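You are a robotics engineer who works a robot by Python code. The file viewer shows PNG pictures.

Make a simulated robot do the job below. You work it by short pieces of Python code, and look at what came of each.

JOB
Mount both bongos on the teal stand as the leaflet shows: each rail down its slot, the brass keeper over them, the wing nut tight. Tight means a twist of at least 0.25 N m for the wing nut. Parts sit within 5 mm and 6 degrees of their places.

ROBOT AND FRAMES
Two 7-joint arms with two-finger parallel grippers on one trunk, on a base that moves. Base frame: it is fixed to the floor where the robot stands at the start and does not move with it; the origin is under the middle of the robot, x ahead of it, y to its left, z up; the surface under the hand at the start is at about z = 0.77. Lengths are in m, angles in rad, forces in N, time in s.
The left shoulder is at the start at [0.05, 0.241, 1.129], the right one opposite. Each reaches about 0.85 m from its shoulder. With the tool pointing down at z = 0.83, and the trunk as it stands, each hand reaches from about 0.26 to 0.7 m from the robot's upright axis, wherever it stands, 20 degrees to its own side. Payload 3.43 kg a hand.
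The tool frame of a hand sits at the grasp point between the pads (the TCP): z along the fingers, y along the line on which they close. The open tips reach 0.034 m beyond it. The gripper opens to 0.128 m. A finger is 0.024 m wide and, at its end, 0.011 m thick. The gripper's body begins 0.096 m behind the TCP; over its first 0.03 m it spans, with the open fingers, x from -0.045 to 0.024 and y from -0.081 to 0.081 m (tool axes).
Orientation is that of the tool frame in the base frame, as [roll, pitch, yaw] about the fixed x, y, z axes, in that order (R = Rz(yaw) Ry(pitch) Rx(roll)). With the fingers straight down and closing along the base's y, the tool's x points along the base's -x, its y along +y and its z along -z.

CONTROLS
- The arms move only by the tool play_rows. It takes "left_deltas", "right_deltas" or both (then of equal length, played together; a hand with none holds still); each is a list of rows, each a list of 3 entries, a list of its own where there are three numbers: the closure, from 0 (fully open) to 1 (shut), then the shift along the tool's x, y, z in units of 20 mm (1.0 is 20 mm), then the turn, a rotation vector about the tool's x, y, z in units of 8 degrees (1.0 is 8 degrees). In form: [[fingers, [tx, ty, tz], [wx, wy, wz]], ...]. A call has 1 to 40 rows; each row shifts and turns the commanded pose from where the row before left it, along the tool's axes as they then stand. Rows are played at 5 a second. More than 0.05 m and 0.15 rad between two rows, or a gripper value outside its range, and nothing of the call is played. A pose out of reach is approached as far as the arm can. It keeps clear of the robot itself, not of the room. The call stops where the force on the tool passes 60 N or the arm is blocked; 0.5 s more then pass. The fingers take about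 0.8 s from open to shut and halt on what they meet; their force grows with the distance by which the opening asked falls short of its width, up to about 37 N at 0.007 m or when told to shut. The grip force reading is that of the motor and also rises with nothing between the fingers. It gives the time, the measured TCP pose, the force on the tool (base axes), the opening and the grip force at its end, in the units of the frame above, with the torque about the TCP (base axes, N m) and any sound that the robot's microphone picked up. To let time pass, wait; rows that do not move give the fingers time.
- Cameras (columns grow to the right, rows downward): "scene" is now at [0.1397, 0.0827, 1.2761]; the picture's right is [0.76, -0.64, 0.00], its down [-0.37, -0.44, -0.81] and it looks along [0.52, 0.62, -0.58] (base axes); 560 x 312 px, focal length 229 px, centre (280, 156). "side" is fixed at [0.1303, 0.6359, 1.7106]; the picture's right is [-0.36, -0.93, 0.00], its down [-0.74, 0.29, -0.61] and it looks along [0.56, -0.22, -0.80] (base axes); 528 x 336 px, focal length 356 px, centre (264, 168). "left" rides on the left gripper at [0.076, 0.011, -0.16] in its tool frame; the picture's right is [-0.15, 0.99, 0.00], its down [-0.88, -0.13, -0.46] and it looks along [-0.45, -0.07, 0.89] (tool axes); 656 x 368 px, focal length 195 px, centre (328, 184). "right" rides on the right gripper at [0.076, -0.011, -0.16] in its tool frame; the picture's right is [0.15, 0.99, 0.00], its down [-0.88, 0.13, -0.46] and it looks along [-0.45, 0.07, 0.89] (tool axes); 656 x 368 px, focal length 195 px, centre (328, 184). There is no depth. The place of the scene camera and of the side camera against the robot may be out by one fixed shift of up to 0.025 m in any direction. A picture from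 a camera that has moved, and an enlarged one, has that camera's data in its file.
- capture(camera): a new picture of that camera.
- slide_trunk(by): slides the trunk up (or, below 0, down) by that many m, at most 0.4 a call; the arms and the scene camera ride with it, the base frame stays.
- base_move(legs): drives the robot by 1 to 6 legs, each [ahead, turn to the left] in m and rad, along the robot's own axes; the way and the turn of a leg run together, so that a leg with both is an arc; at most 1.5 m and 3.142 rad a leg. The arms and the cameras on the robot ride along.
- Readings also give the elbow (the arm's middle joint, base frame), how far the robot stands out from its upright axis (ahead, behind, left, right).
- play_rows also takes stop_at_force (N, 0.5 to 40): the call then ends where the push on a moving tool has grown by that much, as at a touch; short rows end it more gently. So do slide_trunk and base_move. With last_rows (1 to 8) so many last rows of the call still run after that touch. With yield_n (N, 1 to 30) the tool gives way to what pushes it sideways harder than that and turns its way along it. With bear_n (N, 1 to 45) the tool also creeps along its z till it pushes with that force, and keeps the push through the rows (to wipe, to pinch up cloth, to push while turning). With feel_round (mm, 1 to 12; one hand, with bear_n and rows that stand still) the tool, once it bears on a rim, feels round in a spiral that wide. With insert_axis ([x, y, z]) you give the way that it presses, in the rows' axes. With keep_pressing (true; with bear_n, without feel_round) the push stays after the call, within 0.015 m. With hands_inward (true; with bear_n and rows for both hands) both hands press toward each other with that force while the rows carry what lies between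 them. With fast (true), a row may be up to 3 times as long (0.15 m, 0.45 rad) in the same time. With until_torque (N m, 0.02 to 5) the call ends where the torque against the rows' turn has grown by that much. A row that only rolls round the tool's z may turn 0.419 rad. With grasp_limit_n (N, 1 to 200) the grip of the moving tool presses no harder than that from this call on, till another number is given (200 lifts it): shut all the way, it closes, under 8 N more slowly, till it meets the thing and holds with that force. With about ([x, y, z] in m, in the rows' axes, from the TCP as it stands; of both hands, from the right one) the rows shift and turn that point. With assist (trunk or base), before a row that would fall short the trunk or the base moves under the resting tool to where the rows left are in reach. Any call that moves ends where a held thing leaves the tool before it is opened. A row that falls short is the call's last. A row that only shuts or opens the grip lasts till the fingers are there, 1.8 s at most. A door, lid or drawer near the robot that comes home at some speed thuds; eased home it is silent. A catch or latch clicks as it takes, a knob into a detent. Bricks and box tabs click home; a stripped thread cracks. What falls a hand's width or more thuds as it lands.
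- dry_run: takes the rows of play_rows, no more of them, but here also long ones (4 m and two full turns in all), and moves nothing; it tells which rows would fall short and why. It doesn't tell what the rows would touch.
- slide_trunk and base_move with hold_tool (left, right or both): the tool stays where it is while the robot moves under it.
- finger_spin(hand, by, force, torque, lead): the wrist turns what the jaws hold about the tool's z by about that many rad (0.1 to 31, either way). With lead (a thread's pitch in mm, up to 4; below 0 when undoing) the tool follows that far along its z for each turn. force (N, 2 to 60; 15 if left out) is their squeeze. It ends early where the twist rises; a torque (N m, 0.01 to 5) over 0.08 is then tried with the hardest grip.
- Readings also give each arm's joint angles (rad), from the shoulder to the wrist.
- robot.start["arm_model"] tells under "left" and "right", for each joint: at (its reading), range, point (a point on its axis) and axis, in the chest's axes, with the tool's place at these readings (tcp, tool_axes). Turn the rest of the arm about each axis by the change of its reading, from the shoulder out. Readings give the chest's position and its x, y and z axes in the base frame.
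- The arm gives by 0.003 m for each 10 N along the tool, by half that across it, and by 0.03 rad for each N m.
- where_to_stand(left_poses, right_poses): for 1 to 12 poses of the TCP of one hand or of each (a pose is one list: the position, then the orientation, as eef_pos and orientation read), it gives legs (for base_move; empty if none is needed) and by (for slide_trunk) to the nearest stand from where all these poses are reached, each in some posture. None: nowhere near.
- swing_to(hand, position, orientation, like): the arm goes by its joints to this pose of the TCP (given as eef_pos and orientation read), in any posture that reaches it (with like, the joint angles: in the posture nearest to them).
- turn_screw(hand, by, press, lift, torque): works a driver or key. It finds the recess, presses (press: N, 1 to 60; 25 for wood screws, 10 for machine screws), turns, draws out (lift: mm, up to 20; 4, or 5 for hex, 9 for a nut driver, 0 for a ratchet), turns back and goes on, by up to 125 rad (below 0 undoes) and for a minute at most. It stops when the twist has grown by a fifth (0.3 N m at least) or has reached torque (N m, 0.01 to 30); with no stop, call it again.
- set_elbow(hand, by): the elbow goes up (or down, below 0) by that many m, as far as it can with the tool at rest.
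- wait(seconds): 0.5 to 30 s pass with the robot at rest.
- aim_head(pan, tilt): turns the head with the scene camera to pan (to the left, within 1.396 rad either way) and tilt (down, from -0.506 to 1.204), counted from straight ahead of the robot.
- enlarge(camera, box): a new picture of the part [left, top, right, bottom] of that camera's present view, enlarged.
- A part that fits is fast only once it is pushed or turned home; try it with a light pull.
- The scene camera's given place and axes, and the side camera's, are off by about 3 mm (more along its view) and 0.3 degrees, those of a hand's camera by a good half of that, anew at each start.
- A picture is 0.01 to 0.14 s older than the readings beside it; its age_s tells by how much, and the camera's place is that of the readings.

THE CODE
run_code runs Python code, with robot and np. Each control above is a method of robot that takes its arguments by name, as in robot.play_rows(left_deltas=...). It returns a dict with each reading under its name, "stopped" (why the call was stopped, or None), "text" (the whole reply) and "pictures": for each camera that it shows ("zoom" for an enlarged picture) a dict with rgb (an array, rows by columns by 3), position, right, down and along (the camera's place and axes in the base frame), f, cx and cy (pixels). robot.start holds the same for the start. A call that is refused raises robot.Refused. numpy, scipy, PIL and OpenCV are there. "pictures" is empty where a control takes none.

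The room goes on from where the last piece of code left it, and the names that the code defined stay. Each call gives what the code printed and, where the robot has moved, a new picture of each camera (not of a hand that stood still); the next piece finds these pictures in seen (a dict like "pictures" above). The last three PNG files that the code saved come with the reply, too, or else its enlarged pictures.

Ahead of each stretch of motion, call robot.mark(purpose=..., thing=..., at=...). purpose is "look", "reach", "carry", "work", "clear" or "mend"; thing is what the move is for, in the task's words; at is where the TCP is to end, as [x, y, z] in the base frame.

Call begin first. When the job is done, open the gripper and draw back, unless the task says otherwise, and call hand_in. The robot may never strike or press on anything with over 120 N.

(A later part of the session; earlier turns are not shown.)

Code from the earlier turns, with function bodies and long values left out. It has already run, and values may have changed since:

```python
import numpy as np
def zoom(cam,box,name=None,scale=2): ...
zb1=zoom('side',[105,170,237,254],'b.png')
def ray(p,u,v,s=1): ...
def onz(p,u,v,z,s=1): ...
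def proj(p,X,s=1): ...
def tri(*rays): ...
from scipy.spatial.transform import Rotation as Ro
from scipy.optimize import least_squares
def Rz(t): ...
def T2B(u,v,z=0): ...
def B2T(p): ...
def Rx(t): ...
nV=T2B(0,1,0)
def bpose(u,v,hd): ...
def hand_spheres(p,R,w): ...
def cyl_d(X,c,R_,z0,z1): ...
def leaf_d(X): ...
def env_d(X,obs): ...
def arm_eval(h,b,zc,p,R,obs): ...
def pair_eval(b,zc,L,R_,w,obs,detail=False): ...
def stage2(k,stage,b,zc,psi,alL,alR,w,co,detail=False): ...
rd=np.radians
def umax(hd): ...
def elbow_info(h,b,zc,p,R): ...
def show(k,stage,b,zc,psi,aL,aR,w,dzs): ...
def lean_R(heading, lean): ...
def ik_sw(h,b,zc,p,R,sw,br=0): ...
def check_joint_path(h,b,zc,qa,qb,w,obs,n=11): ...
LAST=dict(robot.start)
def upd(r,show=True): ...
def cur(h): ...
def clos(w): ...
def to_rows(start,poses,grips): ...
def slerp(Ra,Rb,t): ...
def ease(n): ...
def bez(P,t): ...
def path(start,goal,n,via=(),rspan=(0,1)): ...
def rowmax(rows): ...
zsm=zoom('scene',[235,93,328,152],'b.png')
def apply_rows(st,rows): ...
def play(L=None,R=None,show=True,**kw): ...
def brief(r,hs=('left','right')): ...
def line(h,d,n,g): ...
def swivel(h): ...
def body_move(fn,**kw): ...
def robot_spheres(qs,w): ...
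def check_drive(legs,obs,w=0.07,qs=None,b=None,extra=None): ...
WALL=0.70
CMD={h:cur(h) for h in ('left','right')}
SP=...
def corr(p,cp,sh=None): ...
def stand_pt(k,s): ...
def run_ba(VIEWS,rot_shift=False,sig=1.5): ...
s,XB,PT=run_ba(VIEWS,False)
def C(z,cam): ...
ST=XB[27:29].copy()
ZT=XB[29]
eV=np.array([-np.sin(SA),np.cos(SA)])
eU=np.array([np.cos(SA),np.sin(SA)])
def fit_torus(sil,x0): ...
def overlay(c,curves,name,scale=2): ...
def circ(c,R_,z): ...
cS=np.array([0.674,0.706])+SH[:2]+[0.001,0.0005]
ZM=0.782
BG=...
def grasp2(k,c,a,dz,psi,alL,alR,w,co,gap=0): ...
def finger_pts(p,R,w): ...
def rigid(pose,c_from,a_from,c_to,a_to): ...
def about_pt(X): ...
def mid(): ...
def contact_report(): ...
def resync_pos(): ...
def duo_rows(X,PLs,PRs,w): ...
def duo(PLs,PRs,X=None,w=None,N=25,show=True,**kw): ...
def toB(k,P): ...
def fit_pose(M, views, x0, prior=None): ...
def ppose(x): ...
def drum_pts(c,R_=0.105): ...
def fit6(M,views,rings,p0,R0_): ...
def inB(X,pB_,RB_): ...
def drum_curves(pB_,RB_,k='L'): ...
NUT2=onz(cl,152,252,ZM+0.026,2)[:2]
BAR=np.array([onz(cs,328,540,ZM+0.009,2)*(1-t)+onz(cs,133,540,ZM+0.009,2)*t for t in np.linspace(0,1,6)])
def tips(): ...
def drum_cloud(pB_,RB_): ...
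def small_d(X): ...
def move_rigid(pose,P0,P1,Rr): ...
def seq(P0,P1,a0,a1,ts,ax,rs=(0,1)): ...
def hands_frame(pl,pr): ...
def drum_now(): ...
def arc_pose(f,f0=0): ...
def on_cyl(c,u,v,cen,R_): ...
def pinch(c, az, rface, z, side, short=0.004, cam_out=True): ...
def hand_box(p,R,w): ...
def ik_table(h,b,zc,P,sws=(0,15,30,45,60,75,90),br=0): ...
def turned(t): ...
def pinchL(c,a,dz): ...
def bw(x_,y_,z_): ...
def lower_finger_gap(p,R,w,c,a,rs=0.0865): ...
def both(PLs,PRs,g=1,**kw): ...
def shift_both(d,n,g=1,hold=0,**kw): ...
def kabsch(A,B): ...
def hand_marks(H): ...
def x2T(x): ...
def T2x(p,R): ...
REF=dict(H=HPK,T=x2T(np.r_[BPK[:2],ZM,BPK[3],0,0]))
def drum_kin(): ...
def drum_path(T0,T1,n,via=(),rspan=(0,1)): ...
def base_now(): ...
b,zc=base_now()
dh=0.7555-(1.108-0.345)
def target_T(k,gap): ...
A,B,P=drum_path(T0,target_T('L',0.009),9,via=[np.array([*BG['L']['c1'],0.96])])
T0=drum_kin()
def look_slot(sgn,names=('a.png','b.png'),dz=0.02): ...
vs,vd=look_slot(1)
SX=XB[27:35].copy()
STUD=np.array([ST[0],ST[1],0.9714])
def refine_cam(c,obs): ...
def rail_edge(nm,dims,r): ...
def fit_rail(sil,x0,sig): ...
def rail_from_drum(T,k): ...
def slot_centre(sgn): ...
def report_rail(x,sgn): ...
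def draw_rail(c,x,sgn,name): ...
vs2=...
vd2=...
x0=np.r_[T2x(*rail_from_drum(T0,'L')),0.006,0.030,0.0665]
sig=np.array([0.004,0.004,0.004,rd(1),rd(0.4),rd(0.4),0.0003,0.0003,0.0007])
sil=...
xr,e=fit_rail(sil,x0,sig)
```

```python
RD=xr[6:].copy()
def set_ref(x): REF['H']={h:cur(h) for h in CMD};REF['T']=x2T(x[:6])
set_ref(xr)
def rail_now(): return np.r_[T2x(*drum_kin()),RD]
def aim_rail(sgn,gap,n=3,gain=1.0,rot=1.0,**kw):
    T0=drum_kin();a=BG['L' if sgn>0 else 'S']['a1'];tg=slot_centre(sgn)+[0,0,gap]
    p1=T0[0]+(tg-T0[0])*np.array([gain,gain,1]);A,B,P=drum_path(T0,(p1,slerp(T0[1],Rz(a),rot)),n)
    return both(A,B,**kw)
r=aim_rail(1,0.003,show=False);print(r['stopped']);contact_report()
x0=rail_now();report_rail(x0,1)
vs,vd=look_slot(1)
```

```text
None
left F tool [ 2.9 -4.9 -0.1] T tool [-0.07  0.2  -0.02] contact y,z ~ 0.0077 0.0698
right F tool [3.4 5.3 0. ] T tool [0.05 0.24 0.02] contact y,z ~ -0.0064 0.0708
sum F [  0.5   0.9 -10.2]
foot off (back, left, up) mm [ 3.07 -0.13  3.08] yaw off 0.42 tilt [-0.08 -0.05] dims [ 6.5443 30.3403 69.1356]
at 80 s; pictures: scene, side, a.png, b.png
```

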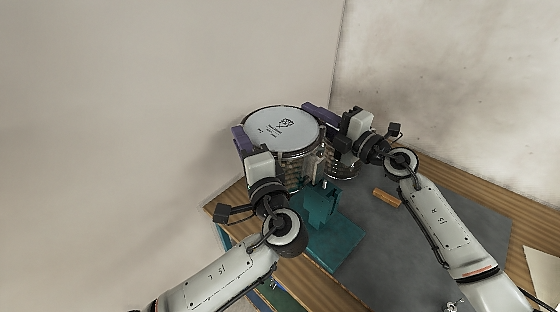

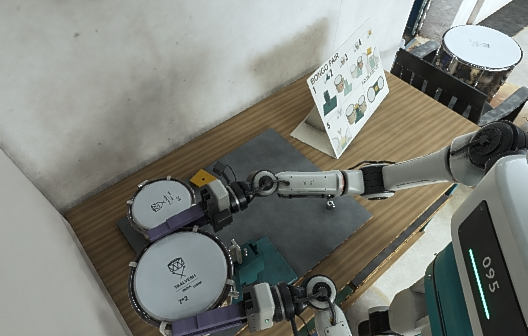

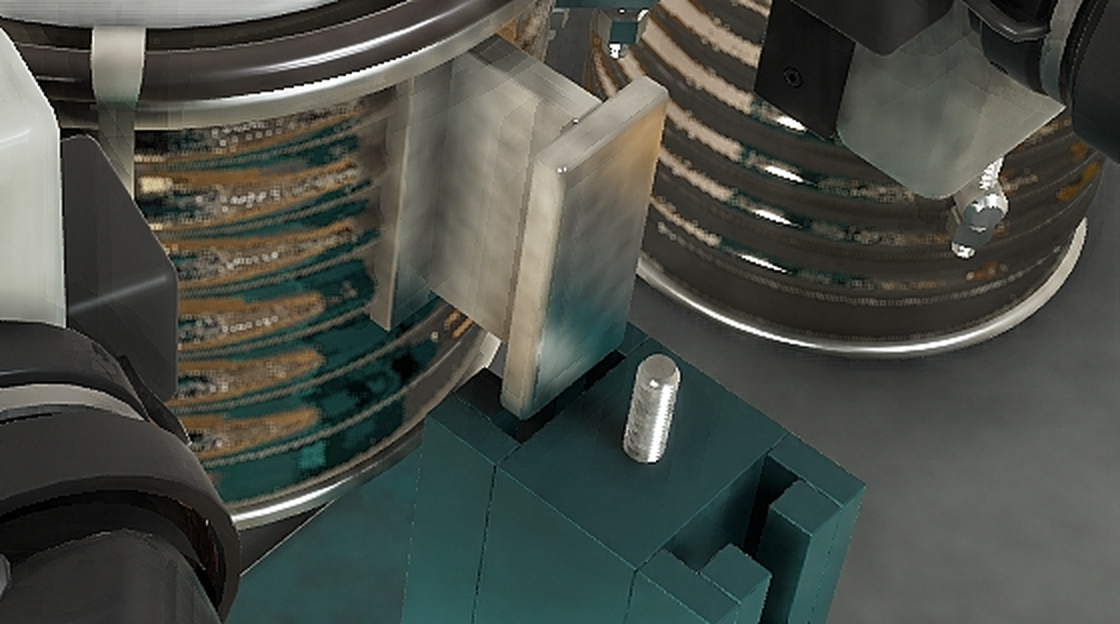

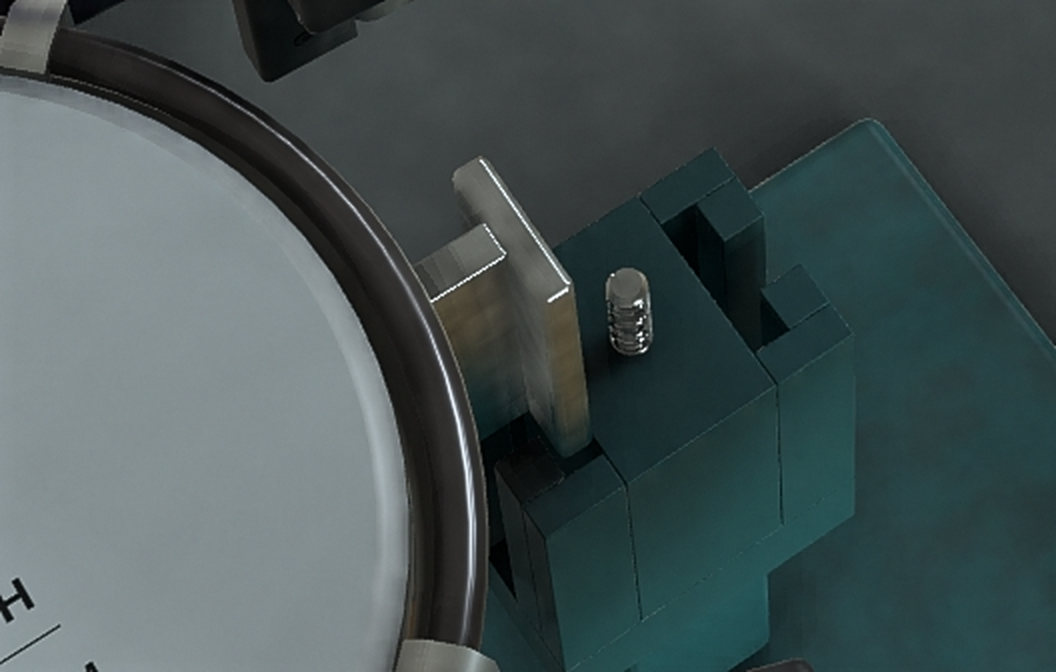

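```python
vs2=refine_cam(vs,{'sF+':(496,466),'sF-':(636,569),'sB+':(651,337),'sB-':(788,433),'BR':(865,484),'FL':(427,414),'stud':(659,369)})
vd2=refine_cam(vd,{'FL':(547,538),'sF+':(626,486),'sF-':(776,385),'FR':(855,335),'BR':(714,148),'sB-':(640,196),'stud':(626,287)})
sig=np.array([0.004,0.004,0.002,rd(1),rd(0.4),rd(0.4),0.0001,0.0001,0.0002])
sil=[(vs2,[('--*',(536,175)),('--*',(502,398)),('++*',(668,105)),('++*',(625,335)),('+*-',(540,411)),('+*-',(615,350)),('*--',(513,414)),('-*+',(552,143)),('-*+',(632,80)),('*++',(658,80))]),
(vd2,[('+-*',(576,300)),('+-*',(591,436)),('+*+',(493,168)),('+*+',(565,271)),('*++',(467,164)),('*--',(579,450)),('-+*',(455,192))])]
xr,e=fit_rail(sil,x0,sig);report_rail(xr,1);print(e.round(1))
draw_rail(vs2,xr,1,'a.png');draw_rail(vd2,xr,1,'b.png')
```

```text
cam [ 0.12  0.26 -0.49 -0.09 -0.02 -0.01] res 1.9
cam [ 0.18 -0.11  0.06  0.   -0.03 -0.09] res 2.5
foot off (back, left, up) mm [ 0.83 -0.04  3.69] yaw off -0.22 tilt [-0.1  -0.01] dims [ 6.5974 30.3648 69.3402]
[-0.4  0.6 -0.2  0.5  0.1  0.9  0.6 -0.3  1.7  1.1  0.4 -1.   0.6 -0.2
 -0.4  0.1  0.4 -0.5 -0.1  0.3 -0.6 -0.1  0.1  0.5  0.2  1. ]
at 80 s; pictures: a.png, b.png
```

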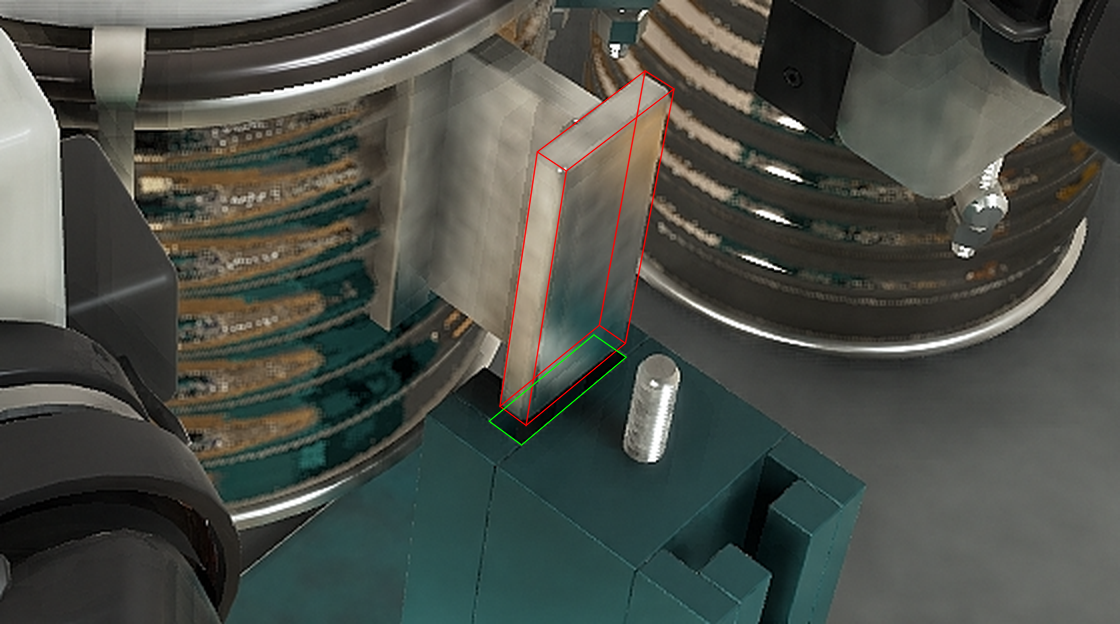

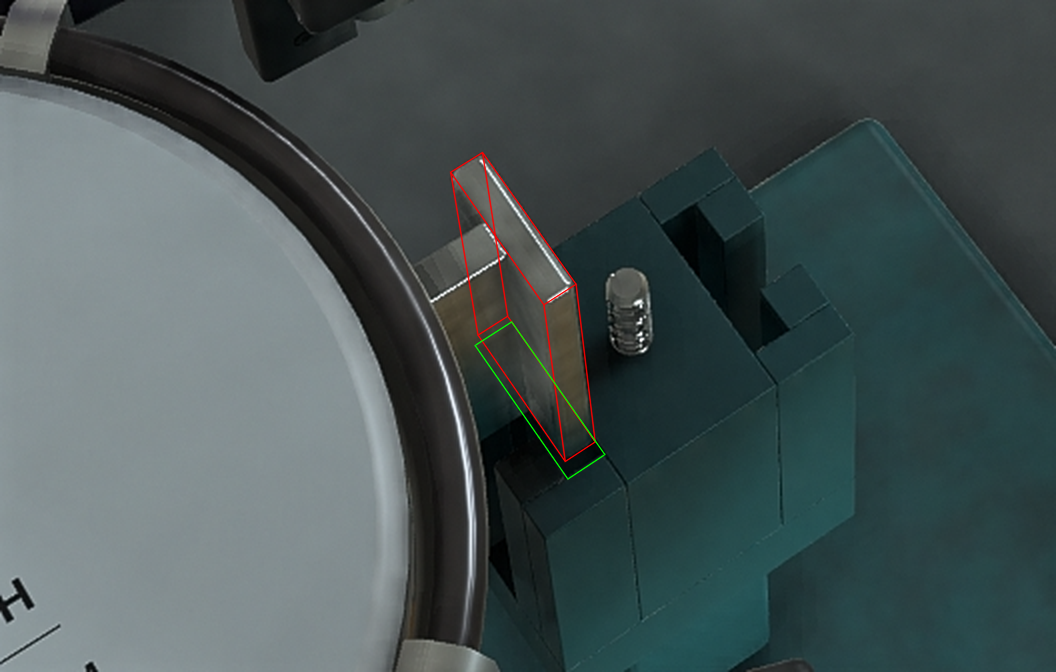

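```python
set_ref(xr);U3=np.r_[eU,0];V3=np.r_[eV,0]
def steps_both(ds,g=1,**kw):
    c=np.cumsum(np.array(ds),0);P={h:[(CMD[h][0]+d,CMD[h][1]) for d in c] for h in CMD};keep={h:CMD[h] for h in CMD};m0=(cur('left')[0]+cur('right')[0])/2
    r=both(P['left'],P['right'],g,**kw)
    if r['stopped']:
        dz=((cur('left')[0]+cur('right')[0])/2-m0)[2];i=np.abs(c[:,2]-dz).argmin()
        for h in CMD: CMD[h]=(keep[h][0]+np.r_[c[i,:2],dz],keep[h][1])
    return r
robot.mark(purpose='work',thing='large bongo (rail down the left slot)',at=list(map(float,cur('left')[0]-[0,0,0.074])))
r=steps_both([-0.0007*U3+[0,0,-0.001]]+[[0,0,-0.002]]*6,stop_at_force=4,show=False);print(r['stopped']);contact_report();report_rail(rail_now(),1)
vs,vd=look_slot(1)
```

```text
None
left F tool [ 2.9 -6.  -0.9] T tool [-0.08  0.35  0.01] contact y,z ~ -0.003 0.1208
right F tool [ 2.2  4.4 -0.8] T tool [-0.1   0.3   0.07] contact y,z ~ -0.0322 0.1376
sum F [ -0.6  -1.  -10.4]
foot off (back, left, up) mm [-1.65 -0.05 -8.49] yaw off -0.54 tilt [-0.12 -0.18] dims [ 6.5443 30.3403 69.1356]
at 81 s; pictures: scene, right, left, side, a.png, b.png
```

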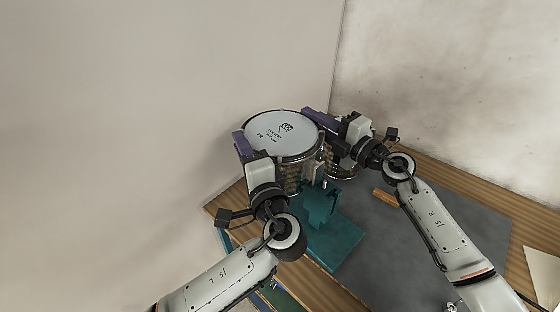

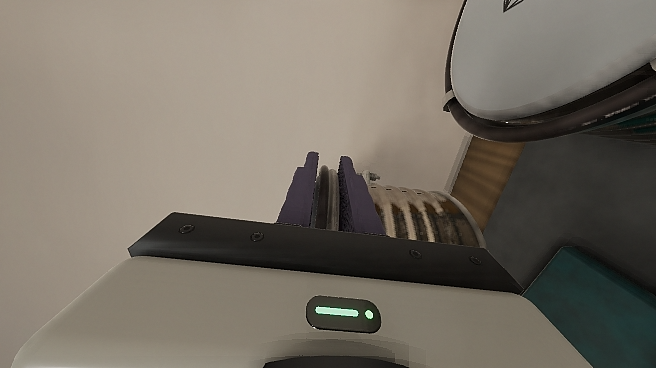

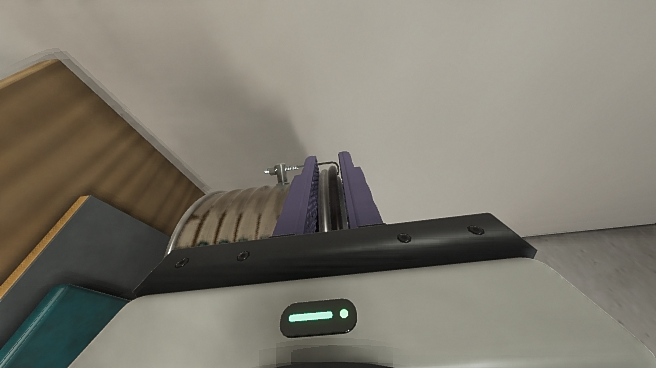

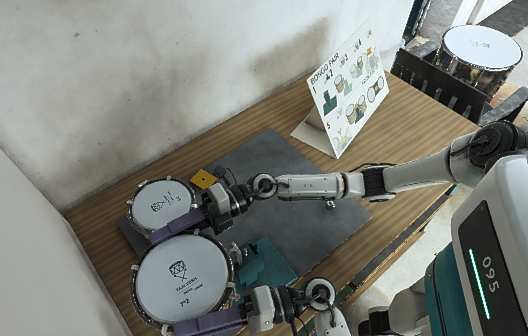

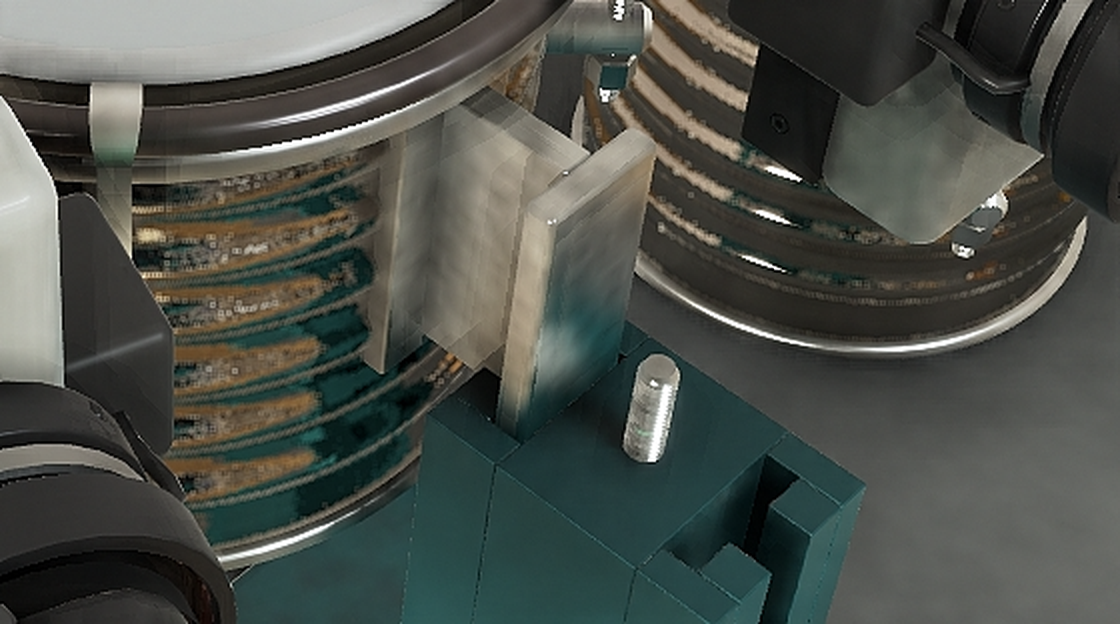

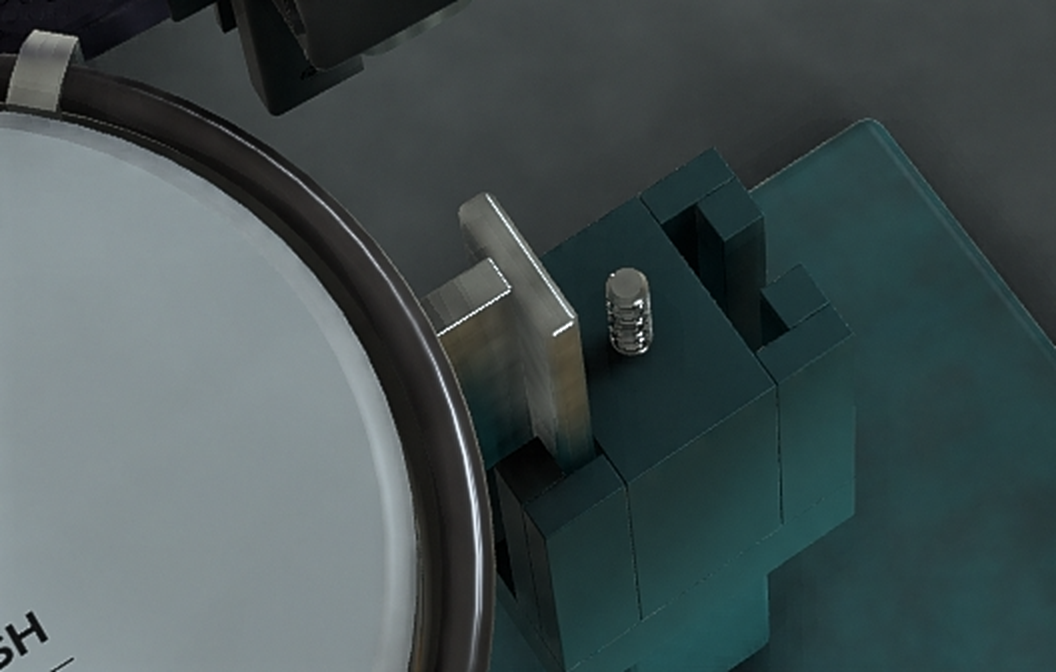

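```python
r=steps_both([[0,0,-0.005]]*11+[[0,0,-0.002]]*7,stop_at_force=6,show=False);print(r['stopped']);contact_report();report_rail(rail_now(),1)
vs,vd=look_slot(1,dz=0.0)
```

```text
stopped in row 18 (left hand): the force on the tool changed by as much as was asked; the commanded pose now lies on the row's line, as far along as the tool got
left F tool [ 3.3 -0.7 -1.7] T tool [-0.14  0.05  0.  ] contact y,z ~ -0.001 0.0149
right F tool [-0.6  0.1  1.7] T tool [-0.22  0.01  0.09] contact y,z ~ 0.1631 -0.0164
sum F [-4.3  0.1 -0.8]
foot off (back, left, up) mm [ -1.48  -0.6  -69.25] yaw off 0.09 tilt [-0.66 -0.06] dims [ 6.5443 30.3403 69.1356]
at 86 s; pictures: scene, right, left, side, a.png, b.png
```

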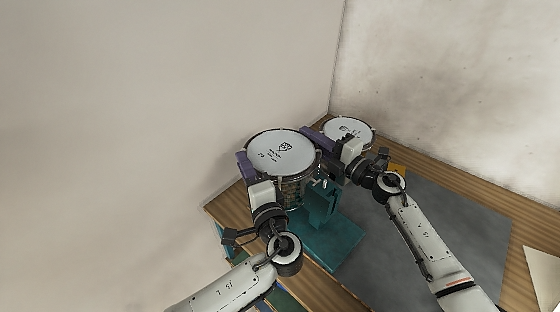

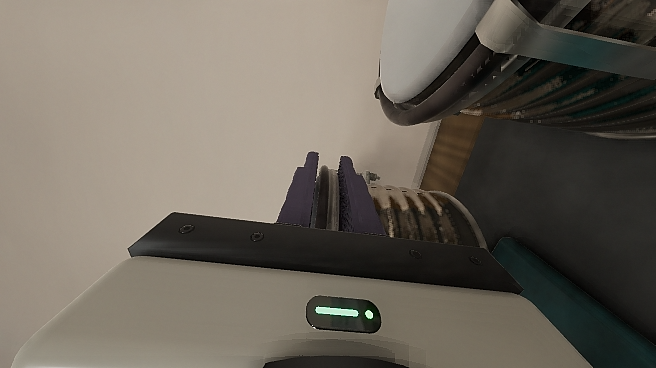

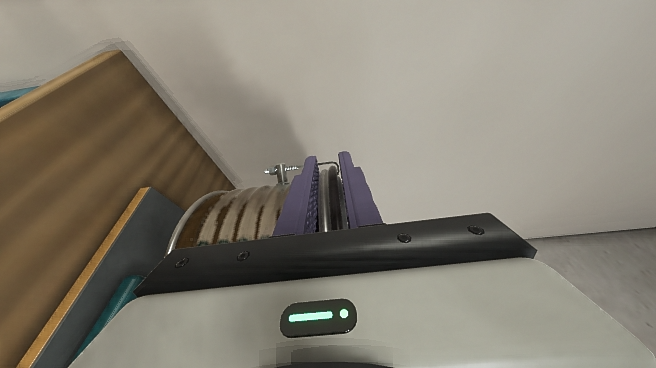

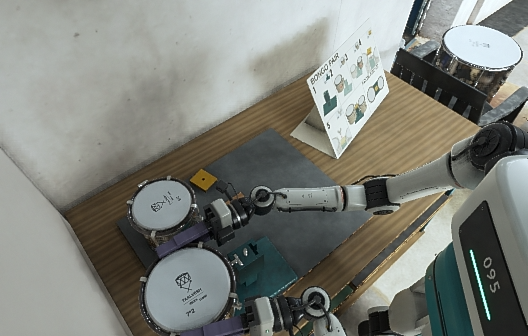

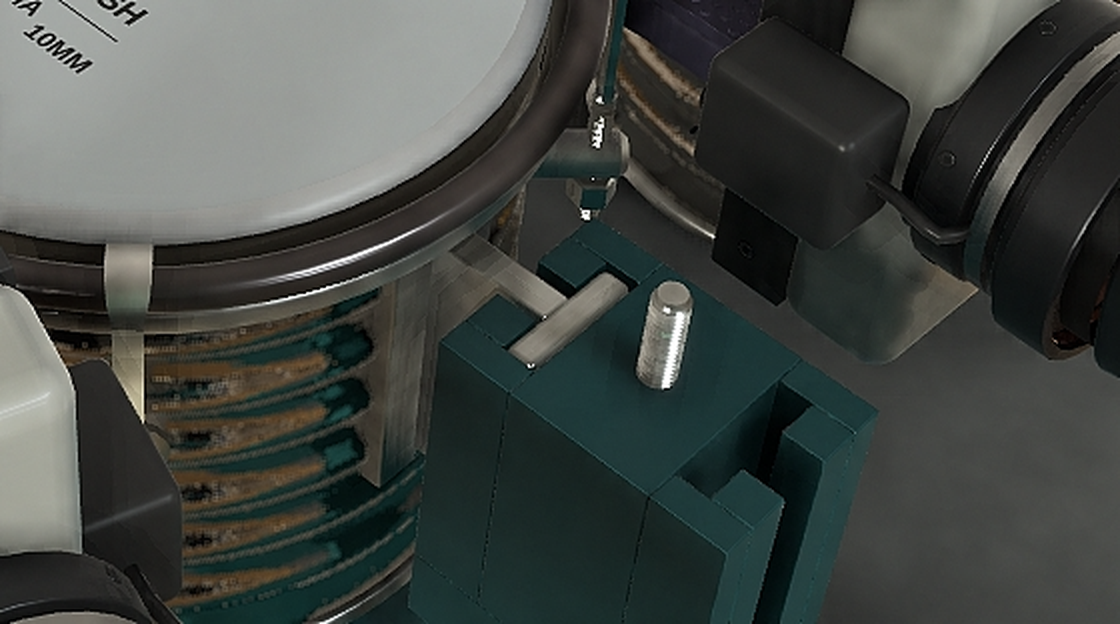

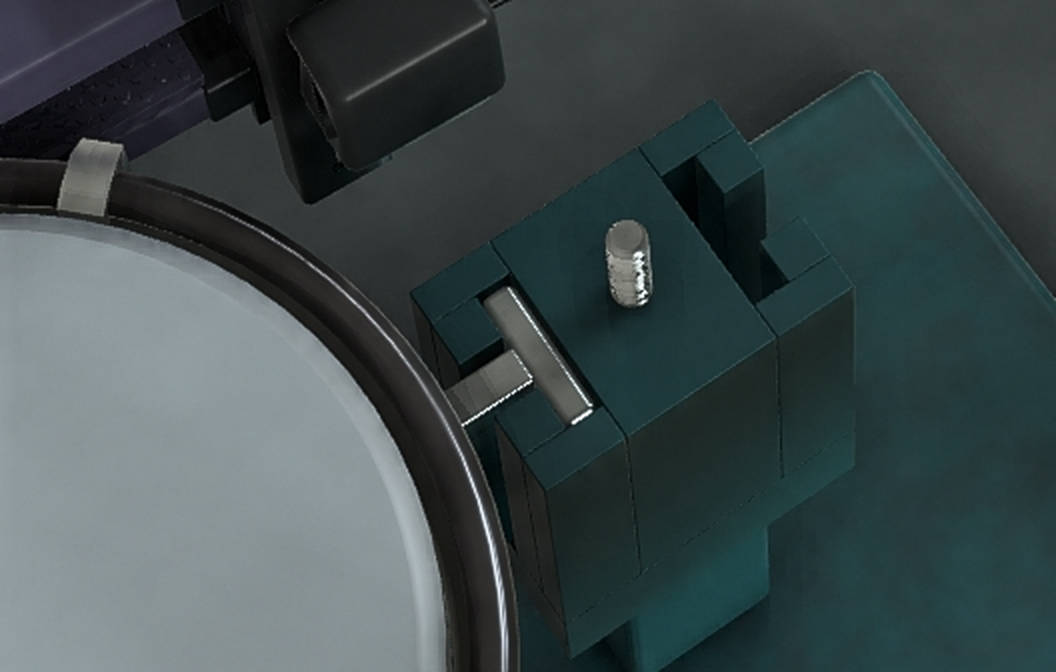

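```python
c1,c2=C(zb1,'side'),C(zsm,'scene')
PS={}
for k,(a,b_) in {'lugNL':((432,636),(306,334)),'lugNR':((778,390),(633,427)),'ball1':((419,259),(558,123)),'ball2':((452,297),(551,139)),'line1':((484,190),(641,131)),'line2':((548,266),(588,166)),'hookNL':((388,492),(335,160)),'hookNR':((712,284),(625,233)),'hookFR':((511,62),(772,112)),'hookFL':((197,256),(500,57))}.items():
    X,e=tri(ray(c1,*a,2),ray(c2,*b_,2));PS[k]=X;print(k,X,B2T(X),np.round(e,4))
sil=[(c2,[(322,150),(802,155),(580,57),(370,97),(740,95)]),(c1,[(177,335),(733,240),(470,57),(290,118),(200,430),(640,92)])]
def fit_ring(sil,x0):
    th=np.linspace(0,2*np.pi,1440)
    def f(x):
        ring=np.stack([x[0]+x[2]*np.cos(th),x[1]+x[2]*np.sin(th),np.full_like(th,ZM+0.1425)],1)
        return np.array([np.linalg.norm(np.cross(ring-o,d),axis=1).min()-0.005 for c,uvs in sil for o,d in [ray(c,*uv,2) for uv in uvs]])*1000
    s=least_squares(f,x0,loss='soft_l1',f_scale=0.5,diff_step=1e-4);return s.x,s.fun
x,e=fit_ring(sil,[cS[0],cS[1],0.082]);print(x,e.round(1))
print((PS['hookNL']+PS['hookNR']+PS['hookFR']+PS['hookFL'])/4)
for k in ('lugNL','lugNR','hookNL','hookNR','hookFR','hookFL'): d=PS[k][:2]-x[:2];print(k,np.hypot(*d).round(4),np.degrees(np.arctan2(d[1],d[0])).round(1),(PS[k][2]-ZM).round(4))
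d=PS['line1']-PS['line2'];print(np.degrees(np.arctan2(d[1],d[0])))
print('rail top corners',[ (np.hypot(*(onz(c1,*uv,ZM+0.126,2)[:2]-x[:2])).round(4),onz(c1,*uv,ZM+0.126,2)) for uv in ((259,124),(337,78))])
print('lug far right',on_cyl(c2,803,271,x[:2],0.0985) if False else '', 'rod end NR',tri(ray(c1,768,418,2),ray(c2,628,471,2)))
```

```text
lugNL [0.5882 0.7593 0.8666] [0.7941 0.5404 0.8666] [0.0006 0.0006]
lugNR [0.6363 0.6337 0.8646] [0.8009 0.4061 0.8646] [0.0001 0.0001]
ball1 [0.6835 0.7296 0.9323] [0.8755 0.4826 0.9323] [0.0002 0.0002]
ball2 [0.6702 0.7217 0.9306] [0.8604 0.4793 0.9306] [0.0028 0.0028]
line1 [0.7021 0.7049 0.9322] [0.8855 0.4534 0.9322] [0.0003 0.0003]
line2 [0.6651 0.6917 0.9336] [0.8463 0.4523 0.9336] [0.0003 0.0003]
hookNL [0.6027 0.7544 0.933 ] [0.8064 0.5312 0.933 ] [0.0016 0.0016]
hookNR [0.6406 0.6446 0.9325] [0.8084 0.4151 0.9325] [0.0002 0.0002]
hookFR [0.7494 0.6858 0.9328] [0.9247 0.4207 0.9328] [0.0001 0.0001]
hookFL [0.7108 0.7959 0.9308] [0.922  0.5373 0.9308] [0.0006 0.0006]
[0.677  0.7202 0.0826] [-0.6 -0.5 -0.3 -0.6 -1.8  0.   0.3 -0.   2.4  1.3  0.2]
[0.6759 0.7202 0.9323]
lugNL 0.097 156.2 0.0846
lugNR 0.0956 -115.2 0.0826
hookNL 0.0817 155.3 0.151
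hookNR 0.0839 -115.7 0.1505
hookFR 0.0802 -25.4 0.1508
hookFL 0.083 65.9 0.1488
19.68865119094068
rail top corners [(np.float64(0.1105), array([0.7742, 0.7725, 0.908 ])), (np.float64(0.1097), array([0.784 , 0.7443, 0.908 ]))]
lug far right  rod end NR (array([0.6396, 0.6393, 0.8431]), [9.658469801742924e-05, 9.658469801739632e-05])
at 86 s; pictures: none, as the robot has not moved
```

```python
from PIL import Image
pp={}
for c in ['scene','side','right']:
    r=robot.capture(camera=c)
    pp[c]=r['pictures'][c]
    im=Image.fromarray(pp[c]['rgb']); im=im.resize((im.width*2,im.height*2),Image.LANCZOS); im.save(f'/tmp/{c}_now.png')
print(r['text'])
```

```text
taken
at 86 s; pictures: scene_now.png, side_now.png, right_now.png
```

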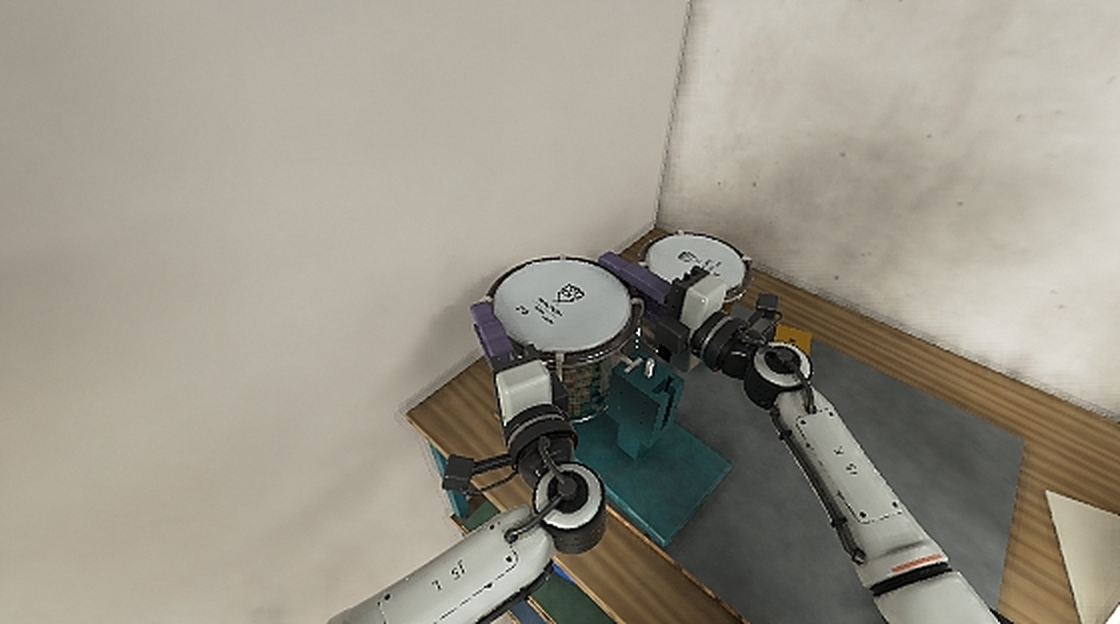

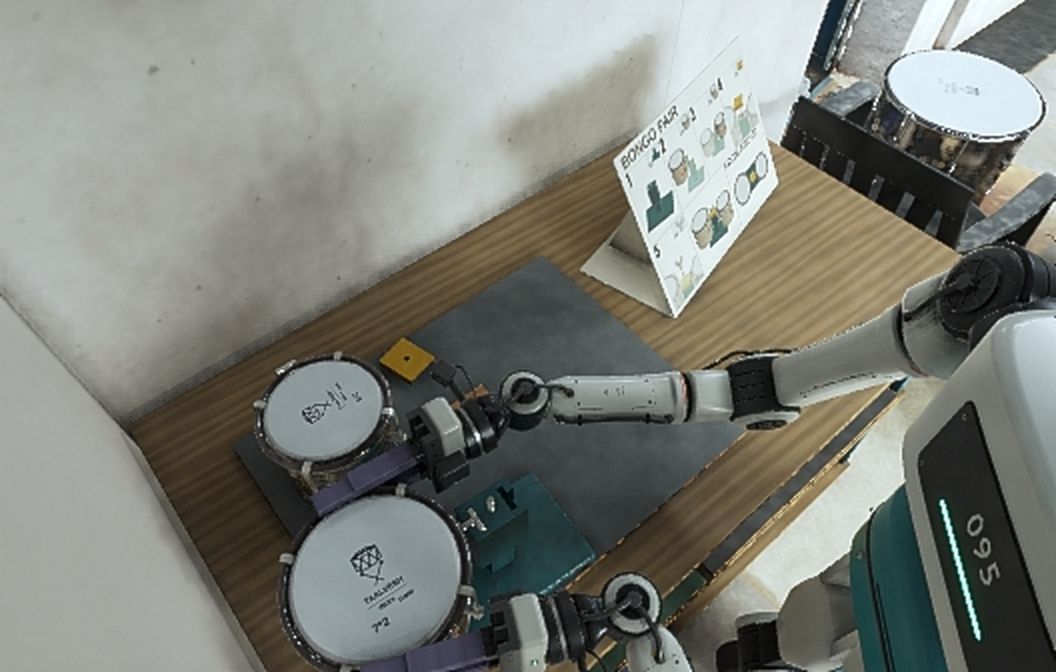

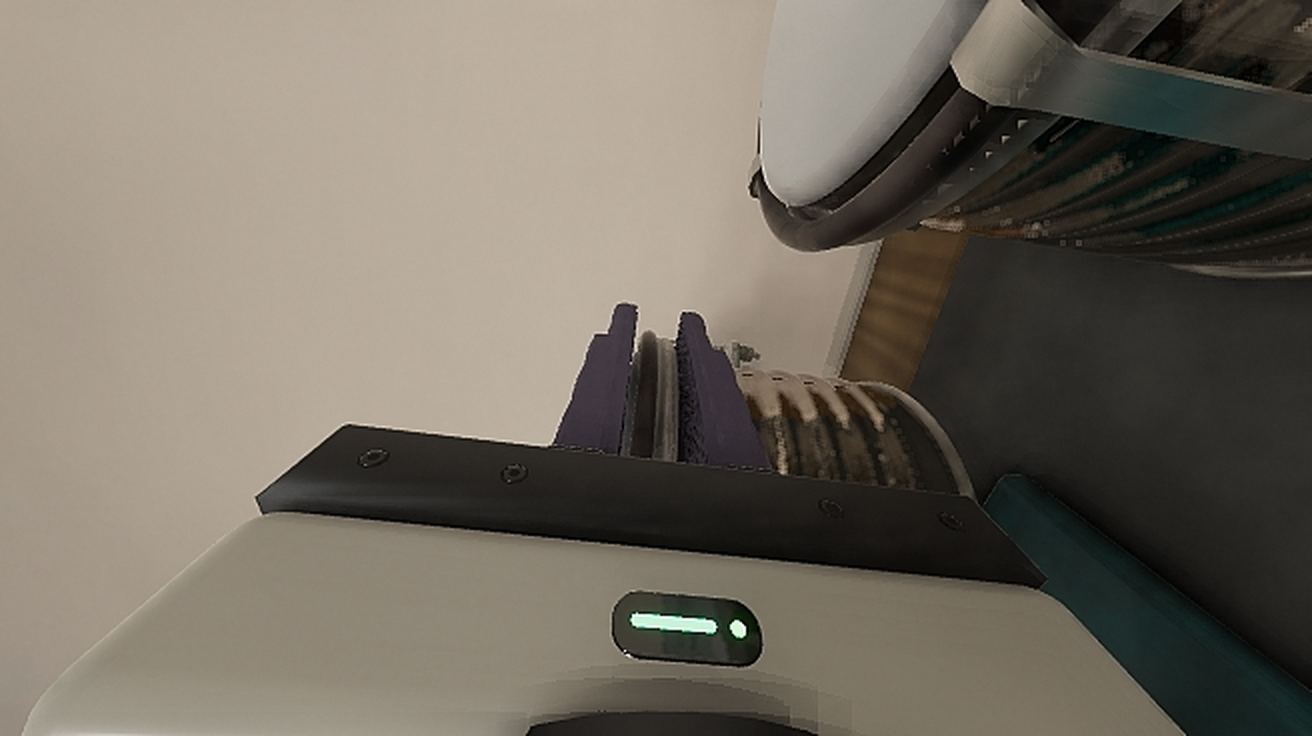

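```python
cS=np.array([0.6765,0.7202]);aS=rd(19.9);azG=rd(-25.3)
BG['S'].update(c0=cS,a0=aS,c1=ST-eV*0.129,dr=0.111)
cL=T2B(0.626,0.538)[:2]
b,zc=base_now();print(b,zc)
def obs_d(X,small=True):
    d={'Lhoop':cyl_d(X,cL,0.1005,0.947,0.973).min(),'Lshell':cyl_d(X,cL,0.088,0.82,0.95).min(),'stand':cyl_d(X,ST,0.043,0.7,0.972).min(),
       'bar':(np.linalg.norm(X[:,None]-BAR[None],axis=-1)-0.013).min(),'nut':cyl_d(X,NUT2,0.026,0.7,0.83).min(),'wall':(WALL-X@nV).min(),'leaf':leaf_d(X).min()}
    lug=[cyl_d(X,cL+0.104*np.array([np.cos(rd(a+18)),np.sin(rd(a+18))]),0.008,0.88,0.975).min() for a in (41,131,221,311)]
    d['Llug']=min(lug)
    if small:
        d['Shoop']=cyl_d(X,cS,0.0876,ZM+0.128,ZM+0.151).min();d['Sshell']=cyl_d(X,cS,0.0745,ZM,ZM+0.13).min()
        d['Slug']=min(cyl_d(X,cS+0.089*np.array([np.cos(azG+k*np.pi/2),np.sin(azG+k*np.pi/2)]),0.008,ZM+0.061,ZM+0.151).min() for k in range(4))
    return d
def hand_all(p,R,w):
    L=[(x,y,z) for x in(-0.045,-0.01,0.024) for y in np.linspace(-0.081,0.081,7) for z in(-0.096,-0.111,-0.126)]
    return np.vstack([hand_box(p,R,w),finger_pts(p,R,w),p+np.array(L)@R.T])
def show_path(h,P,ws,small=True,sw=26,br=1):
    for (p,R),w in zip(P,ws):
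        d=obs_d(hand_all(p,R,w),small);k=sorted(d,key=d.get)[:3]
        try: q,mg=ik_sw(h,b,zc,p,R,sw,br)
        except Exception as e: q,mg=np.zeros(7),-9
        print(B2T(p).round(3),'w %.3f'%w,{a:round(float(d[a]),3) for a in k},'mg %.2f'%mg,q.round(2))
G=pinch(cS,azG,0.077,ZM+0.106,1,short=0.010)
PRE=(G[0]-G[1][:,2]*0.06,G[1])
print(B2T(G[0]),B2T(PRE[0]))
s=CMD['right'];R_=s[1]
A1=(s[0]+R_[:,0]*0.012-R_[:,2]*0.125,R_)
PA=path(s,A1,6,via=[s[0]+R_[:,0]*0.006-R_[:,2]*0.02])
show_path('right',PA,[0.05]*6)
PB=path(A1,PRE,11,via=[T2B(0.725,0.30,0.96),T2B(0.82,0.29,0.90)],rspan=(0.05,0.85))
wB=list(np.linspace(0.05,0.11,8))+[0.11]*3
show_path('right',PB,wB)
show_path('right',[G],[0.11])
sl=CMD['left'];Rl=sl[1]
L1=(sl[0]+Rl[:,0]*0.085-Rl[:,2]*0.06,Rl)
PL=path(sl,L1,6,via=[sl[0]+Rl[:,0]*0.04])
print(LAST['left_joint angles'],swivel('left'))
show_path('left',PL,[0.05]*6,sw=31,br=0)
show_path('left',PL,[0.05]*6,sw=31,br=1)
```

```text
[0.1252 0.1618 1.1033] 1.2217
[0.9239 0.4076 0.888 ] [0.8827 0.3639 0.888 ]
[0.725 0.515 0.962] w 0.050 {'Lshell': 0.001, 'Llug': 0.005, 'stand': 0.008} mg 0.68 [ 0.45  0.28 -0.34  1.28 -1.3   0.45  0.13]
[0.726 0.502 0.962] w 0.050 {'Lshell': 0.003, 'Llug': 0.007, 'stand': 0.01} mg 0.70 [ 0.41  0.3  -0.31  1.32 -1.32  0.46  0.15]
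[0.726 0.478 0.961] w 0.050 {'Lshell': 0.007, 'Llug': 0.009, 'Lhoop': 0.01} mg 0.72 [ 0.35  0.32 -0.26  1.4  -1.35  0.5   0.18]
[0.725 0.447 0.961] w 0.050 {'Llug': 0.012, 'Lhoop': 0.012, 'Lshell': 0.019} mg 0.75 [ 0.26  0.34 -0.18  1.49 -1.38  0.54  0.21]
[0.724 0.415 0.961] w 0.050 {'Llug': 0.015, 'Lhoop': 0.027, 'Lshell': 0.037} mg 0.76 [ 0.17  0.36 -0.1   1.56 -1.39  0.6   0.22]
[0.723 0.395 0.961] w 0.050 {'Llug': 0.028, 'Lhoop': 0.041, 'Shoop': 0.049} mg 0.76 [ 0.12  0.36 -0.04  1.61 -1.38  0.63  0.22]
[0.723 0.382 0.961] w 0.050 {'Llug': 0.039, 'Lhoop': 0.051, 'Shoop': 0.053} mg 0.77 [ 0.09  0.36 -0.    1.63 -1.38  0.66  0.22]
[0.727 0.365 0.958] w 0.059 {'Slug': 0.054, 'Llug': 0.056, 'Shoop': 0.057} mg 0.76 [ 0.03  0.36  0.04  1.68 -1.4   0.63  0.23]
[0.735 0.347 0.954] w 0.067 {'Slug': 0.053, 'Shoop': 0.061, 'nut': 0.063} mg 0.75 [-0.03  0.35  0.08  1.72 -1.42  0.58  0.24]
[0.749 0.33  0.946] w 0.076 {'Slug': 0.054, 'nut': 0.054, 'Shoop': 0.063} mg 0.74 [-0.07  0.33  0.1   1.73 -1.43  0.51  0.23]
[0.769 0.319 0.935] w 0.084 {'nut': 0.044, 'Slug': 0.057, 'Shoop': 0.064} mg 0.73 [-0.08  0.33  0.1   1.71 -1.41  0.42  0.19]
[0.792 0.315 0.922] w 0.093 {'nut': 0.032, 'Slug': 0.053, 'bar': 0.055} mg 0.73 [-0.06  0.33  0.08  1.65 -1.37  0.31  0.13]
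[0.817 0.319 0.91 ] w 0.101 {'nut': 0.02, 'bar': 0.038, 'Shoop': 0.05} mg 0.73 [-0.01  0.33  0.02  1.57 -1.25  0.18  0.  ]
[0.841 0.329 0.901] w 0.110 {'bar': 0.024, 'nut': 0.026, 'Shoop': 0.035} mg 0.73 [ 0.07  0.33 -0.05  1.48 -0.71  0.07 -0.54]
[0.86  0.342 0.894] w 0.110 {'bar': 0.012, 'Shoop': 0.021, 'Sshell': 0.027} mg 0.73 [ 0.15  0.33 -0.1   1.37  0.37  0.07 -1.6 ]
[0.874 0.354 0.89 ] w 0.110 {'bar': 0.005, 'Shoop': 0.012, 'Sshell': 0.017} mg 0.72 [ 0.22  0.32 -0.12  1.27  0.29  0.1  -1.52]
[0.883 0.364 0.888] w 0.110 {'bar': 0.003, 'Shoop': 0.01, 'Sshell': 0.011} mg 0.72 [ 0.27  0.32 -0.15  1.21  0.28  0.12 -1.5 ]
[0.924 0.408 0.888] w 0.110 {'Sshell': 0.003, 'bar': 0.005, 'Shoop': 0.01} mg 0.69 [ 0.52  0.29 -0.24  0.86  0.19  0.22 -1.4 ]
[0.48, 0.037, -1.061, 1.459, -1.115, -1.419, -0.086] (np.float64(29.999999999999996), np.float64(0.48146185188245677))
[0.522 0.574 0.961] w 0.050 {'Lshell': 0.009, 'Lhoop': 0.011, 'Llug': 0.011} mg 0.47 [ 0.47  0.07 -1.07  1.49 -1.12 -1.43 -0.09]
[0.507 0.576 0.96 ] w 0.050 {'Lhoop': 0.016, 'Llug': 0.021, 'Lshell': 0.024} mg 0.51 [ 0.44  0.11 -1.07  1.55 -1.12 -1.43 -0.1 ]
[0.486 0.574 0.96 ] w 0.050 {'Lhoop': 0.032, 'Llug': 0.041, 'Lshell': 0.042} mg 0.56 [ 0.4   0.16 -1.07  1.64 -1.13 -1.45 -0.11]
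[0.462 0.567 0.96 ] w 0.050 {'Lhoop': 0.05, 'Lshell': 0.061, 'Llug': 0.066} mg 0.53 [ 0.36  0.22 -1.09  1.73 -1.15 -1.48 -0.12]
[0.441 0.557 0.96 ] w 0.050 {'Lhoop': 0.067, 'Lshell': 0.078, 'Llug': 0.089} mg 0.49 [ 0.32  0.26 -1.12  1.8  -1.16 -1.52 -0.13]
[0.428 0.55  0.96 ] w 0.050 {'Lhoop': 0.078, 'Lshell': 0.089, 'Llug': 0.104} mg 0.46 [ 0.31  0.29 -1.14  1.85 -1.17 -1.54 -0.13]
[0.522 0.574 0.961] w 0.050 {'Lshell': 0.009, 'Lhoop': 0.011, 'Llug': 0.011} mg -0.05 [ 0.47  0.07 -1.07  1.49  2.02  1.43  3.05]
[0.507 0.576 0.96 ] w 0.050 {'Lhoop': 0.016, 'Llug': 0.021, 'Lshell': 0.024} mg -0.04 [ 0.44  0.11 -1.07  1.55  2.02  1.43  3.04]
[0.486 0.574 0.96 ] w 0.050 {'Lhoop': 0.032, 'Llug': 0.041, 'Lshell': 0.042} mg -0.03 [ 0.4   0.16 -1.07  1.64  2.01  1.45  3.03]
[0.462 0.567 0.96 ] w 0.050 {'Lhoop': 0.05, 'Lshell': 0.061, 'Llug': 0.066} mg -0.02 [ 0.36  0.22 -1.09  1.73  2.    1.48  3.02]
[0.441 0.557 0.96 ] w 0.050 {'Lhoop': 0.067, 'Lshell': 0.078, 'Llug': 0.089} mg -0.01 [ 0.32  0.26 -1.12  1.8   1.98  1.52  3.01]
[0.428 0.55  0.96 ] w 0.050 {'Lhoop': 0.078, 'Lshell': 0.089, 'Llug': 0.104} mg -0.01 [ 0.31  0.29 -1.14  1.85  1.97  1.54  3.01]
at 86 s; pictures: none, as the robot has not moved
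```

```python
g=clos(0.05)
PA=path(s,A1,6,via=[s[0]+R_[:,0]*0.008-R_[:,2]*0.02])
Lr=to_rows(CMD['left'],[CMD['left']]+PL,[g]*7);Rr=to_rows(CMD['right'],[CMD['right']]+PA,[g]*7)
print(rowmax(Lr),rowmax(Rr));print(robot.dry_run(left_deltas=Lr,right_deltas=Rr)['text'])
robot.mark(purpose='clear',thing='large bongo',at=list(map(float,A1[0])))
r=play(L=Lr,R=Rr)
```

```text
(np.float64(0.024964414763668896), np.float64(0.0)) (np.float64(0.031844161149767805), np.float64(0.0))
every row is in reach
time: 88.0
left_eef_pos: [0.2397, 0.6576, 0.9587]
left_orientation: [1.571, 0.008, 3.031]
left_force: [-0.2, -0.1, 0.2]
left_wrist_torque: [-0.02, 0.0, -0.03]
left_gripper_width: 0.0499
left_grip_force: 0.1
left_joint angles: [0.274, 0.272, -1.098, 1.847, -1.192, -1.497, -0.141]
left_elbow: [-0.0849, 0.4272, 0.9317]
right_eef_pos: [0.5664, 0.595, 0.9592]
right_orientation: [-1.572, 0.001, 0.197]
right_force: [0.5, 0.1, -0.4]
right_wrist_torque: [-0.04, 0.01, 0.0]
right_gripper_width: 0.0498
right_grip_force: 0.1
right_joint angles: [0.106, 0.435, -0.098, 1.625, -1.309, 0.564, 0.216]
right_elbow: [0.5032, 0.0859, 0.941]
left joints allow a turn about the tool's z of: [3.142, -3.142]
right joints allow a turn about the tool's z of: [4.538, -3.142]
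robot x, y, heading: [0.1251, 0.1638, 1.108]
chest position: [0.1256, 0.1618, 1.2218]
stops so far: 1
left meas-cmd [ 0.0026  0.0018 -0.0011] rot [-0.47 -0.17 -0.59]
right meas-cmd [ 0.0011 -0.0035 -0.0018] rot [-0.49  0.33 -0.44]
at 88 s; pictures: scene, right, left, side
```

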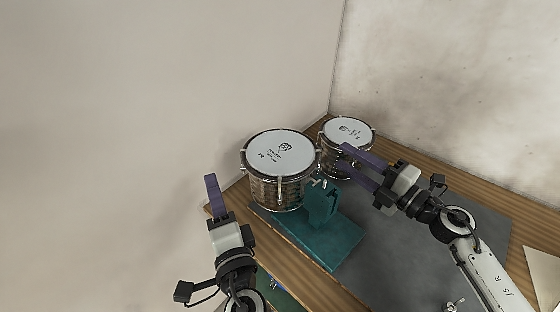

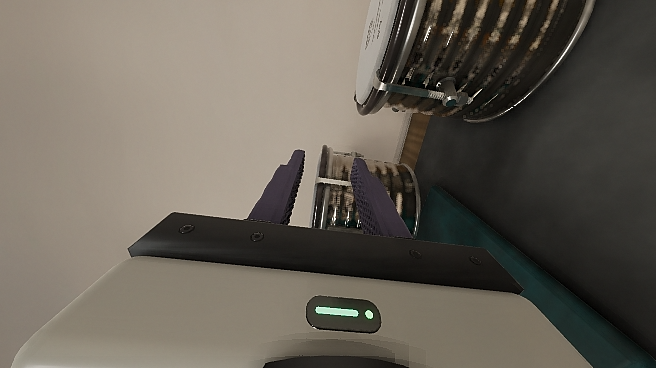

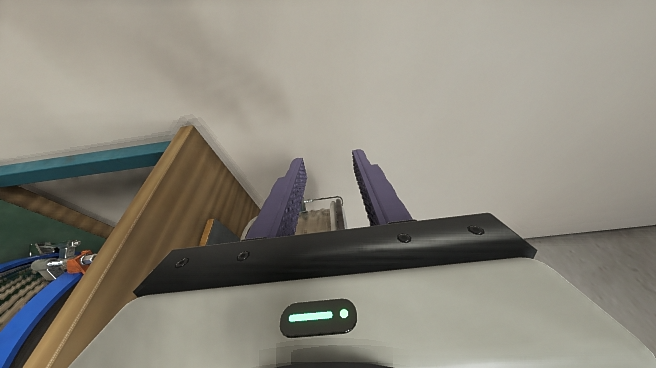

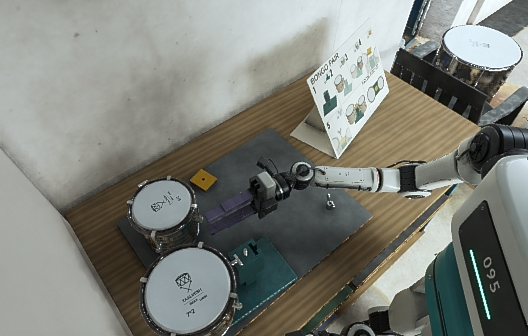

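```python
cs,cd=look_slot(1,('a.png','b.png'),dz=0.0)
def stand_curves():
    U3=np.r_[eU,0];V3=np.r_[eV,0];c=np.array([*ST,ZT])
    cv=[(np.array([c+U3*a*0.024+V3*b_*0.035 for a,b_ in((1,1),(1,-1),(-1,-1),(-1,1),(1,1))]),(255,0,0))]
    for sg in (1,-1):
        sc=slot_centre(sg);cv.append((np.array([sc+U3*a*0.0161+V3*b_*0.0041 for a,b_ in((1,1),(1,-1),(-1,-1),(-1,1),(1,1))]),(0,255,0)))
    cv.append((np.array([c,STUD]),(255,255,0)))
    return cv
overlay(cs,stand_curves(),'a.png');overlay(cd,stand_curves(),'b.png')
z=zoom('right',[330,0,610,157],'c.png')
```

```text
at 88 s; pictures: a.png, b.png, c.png
```

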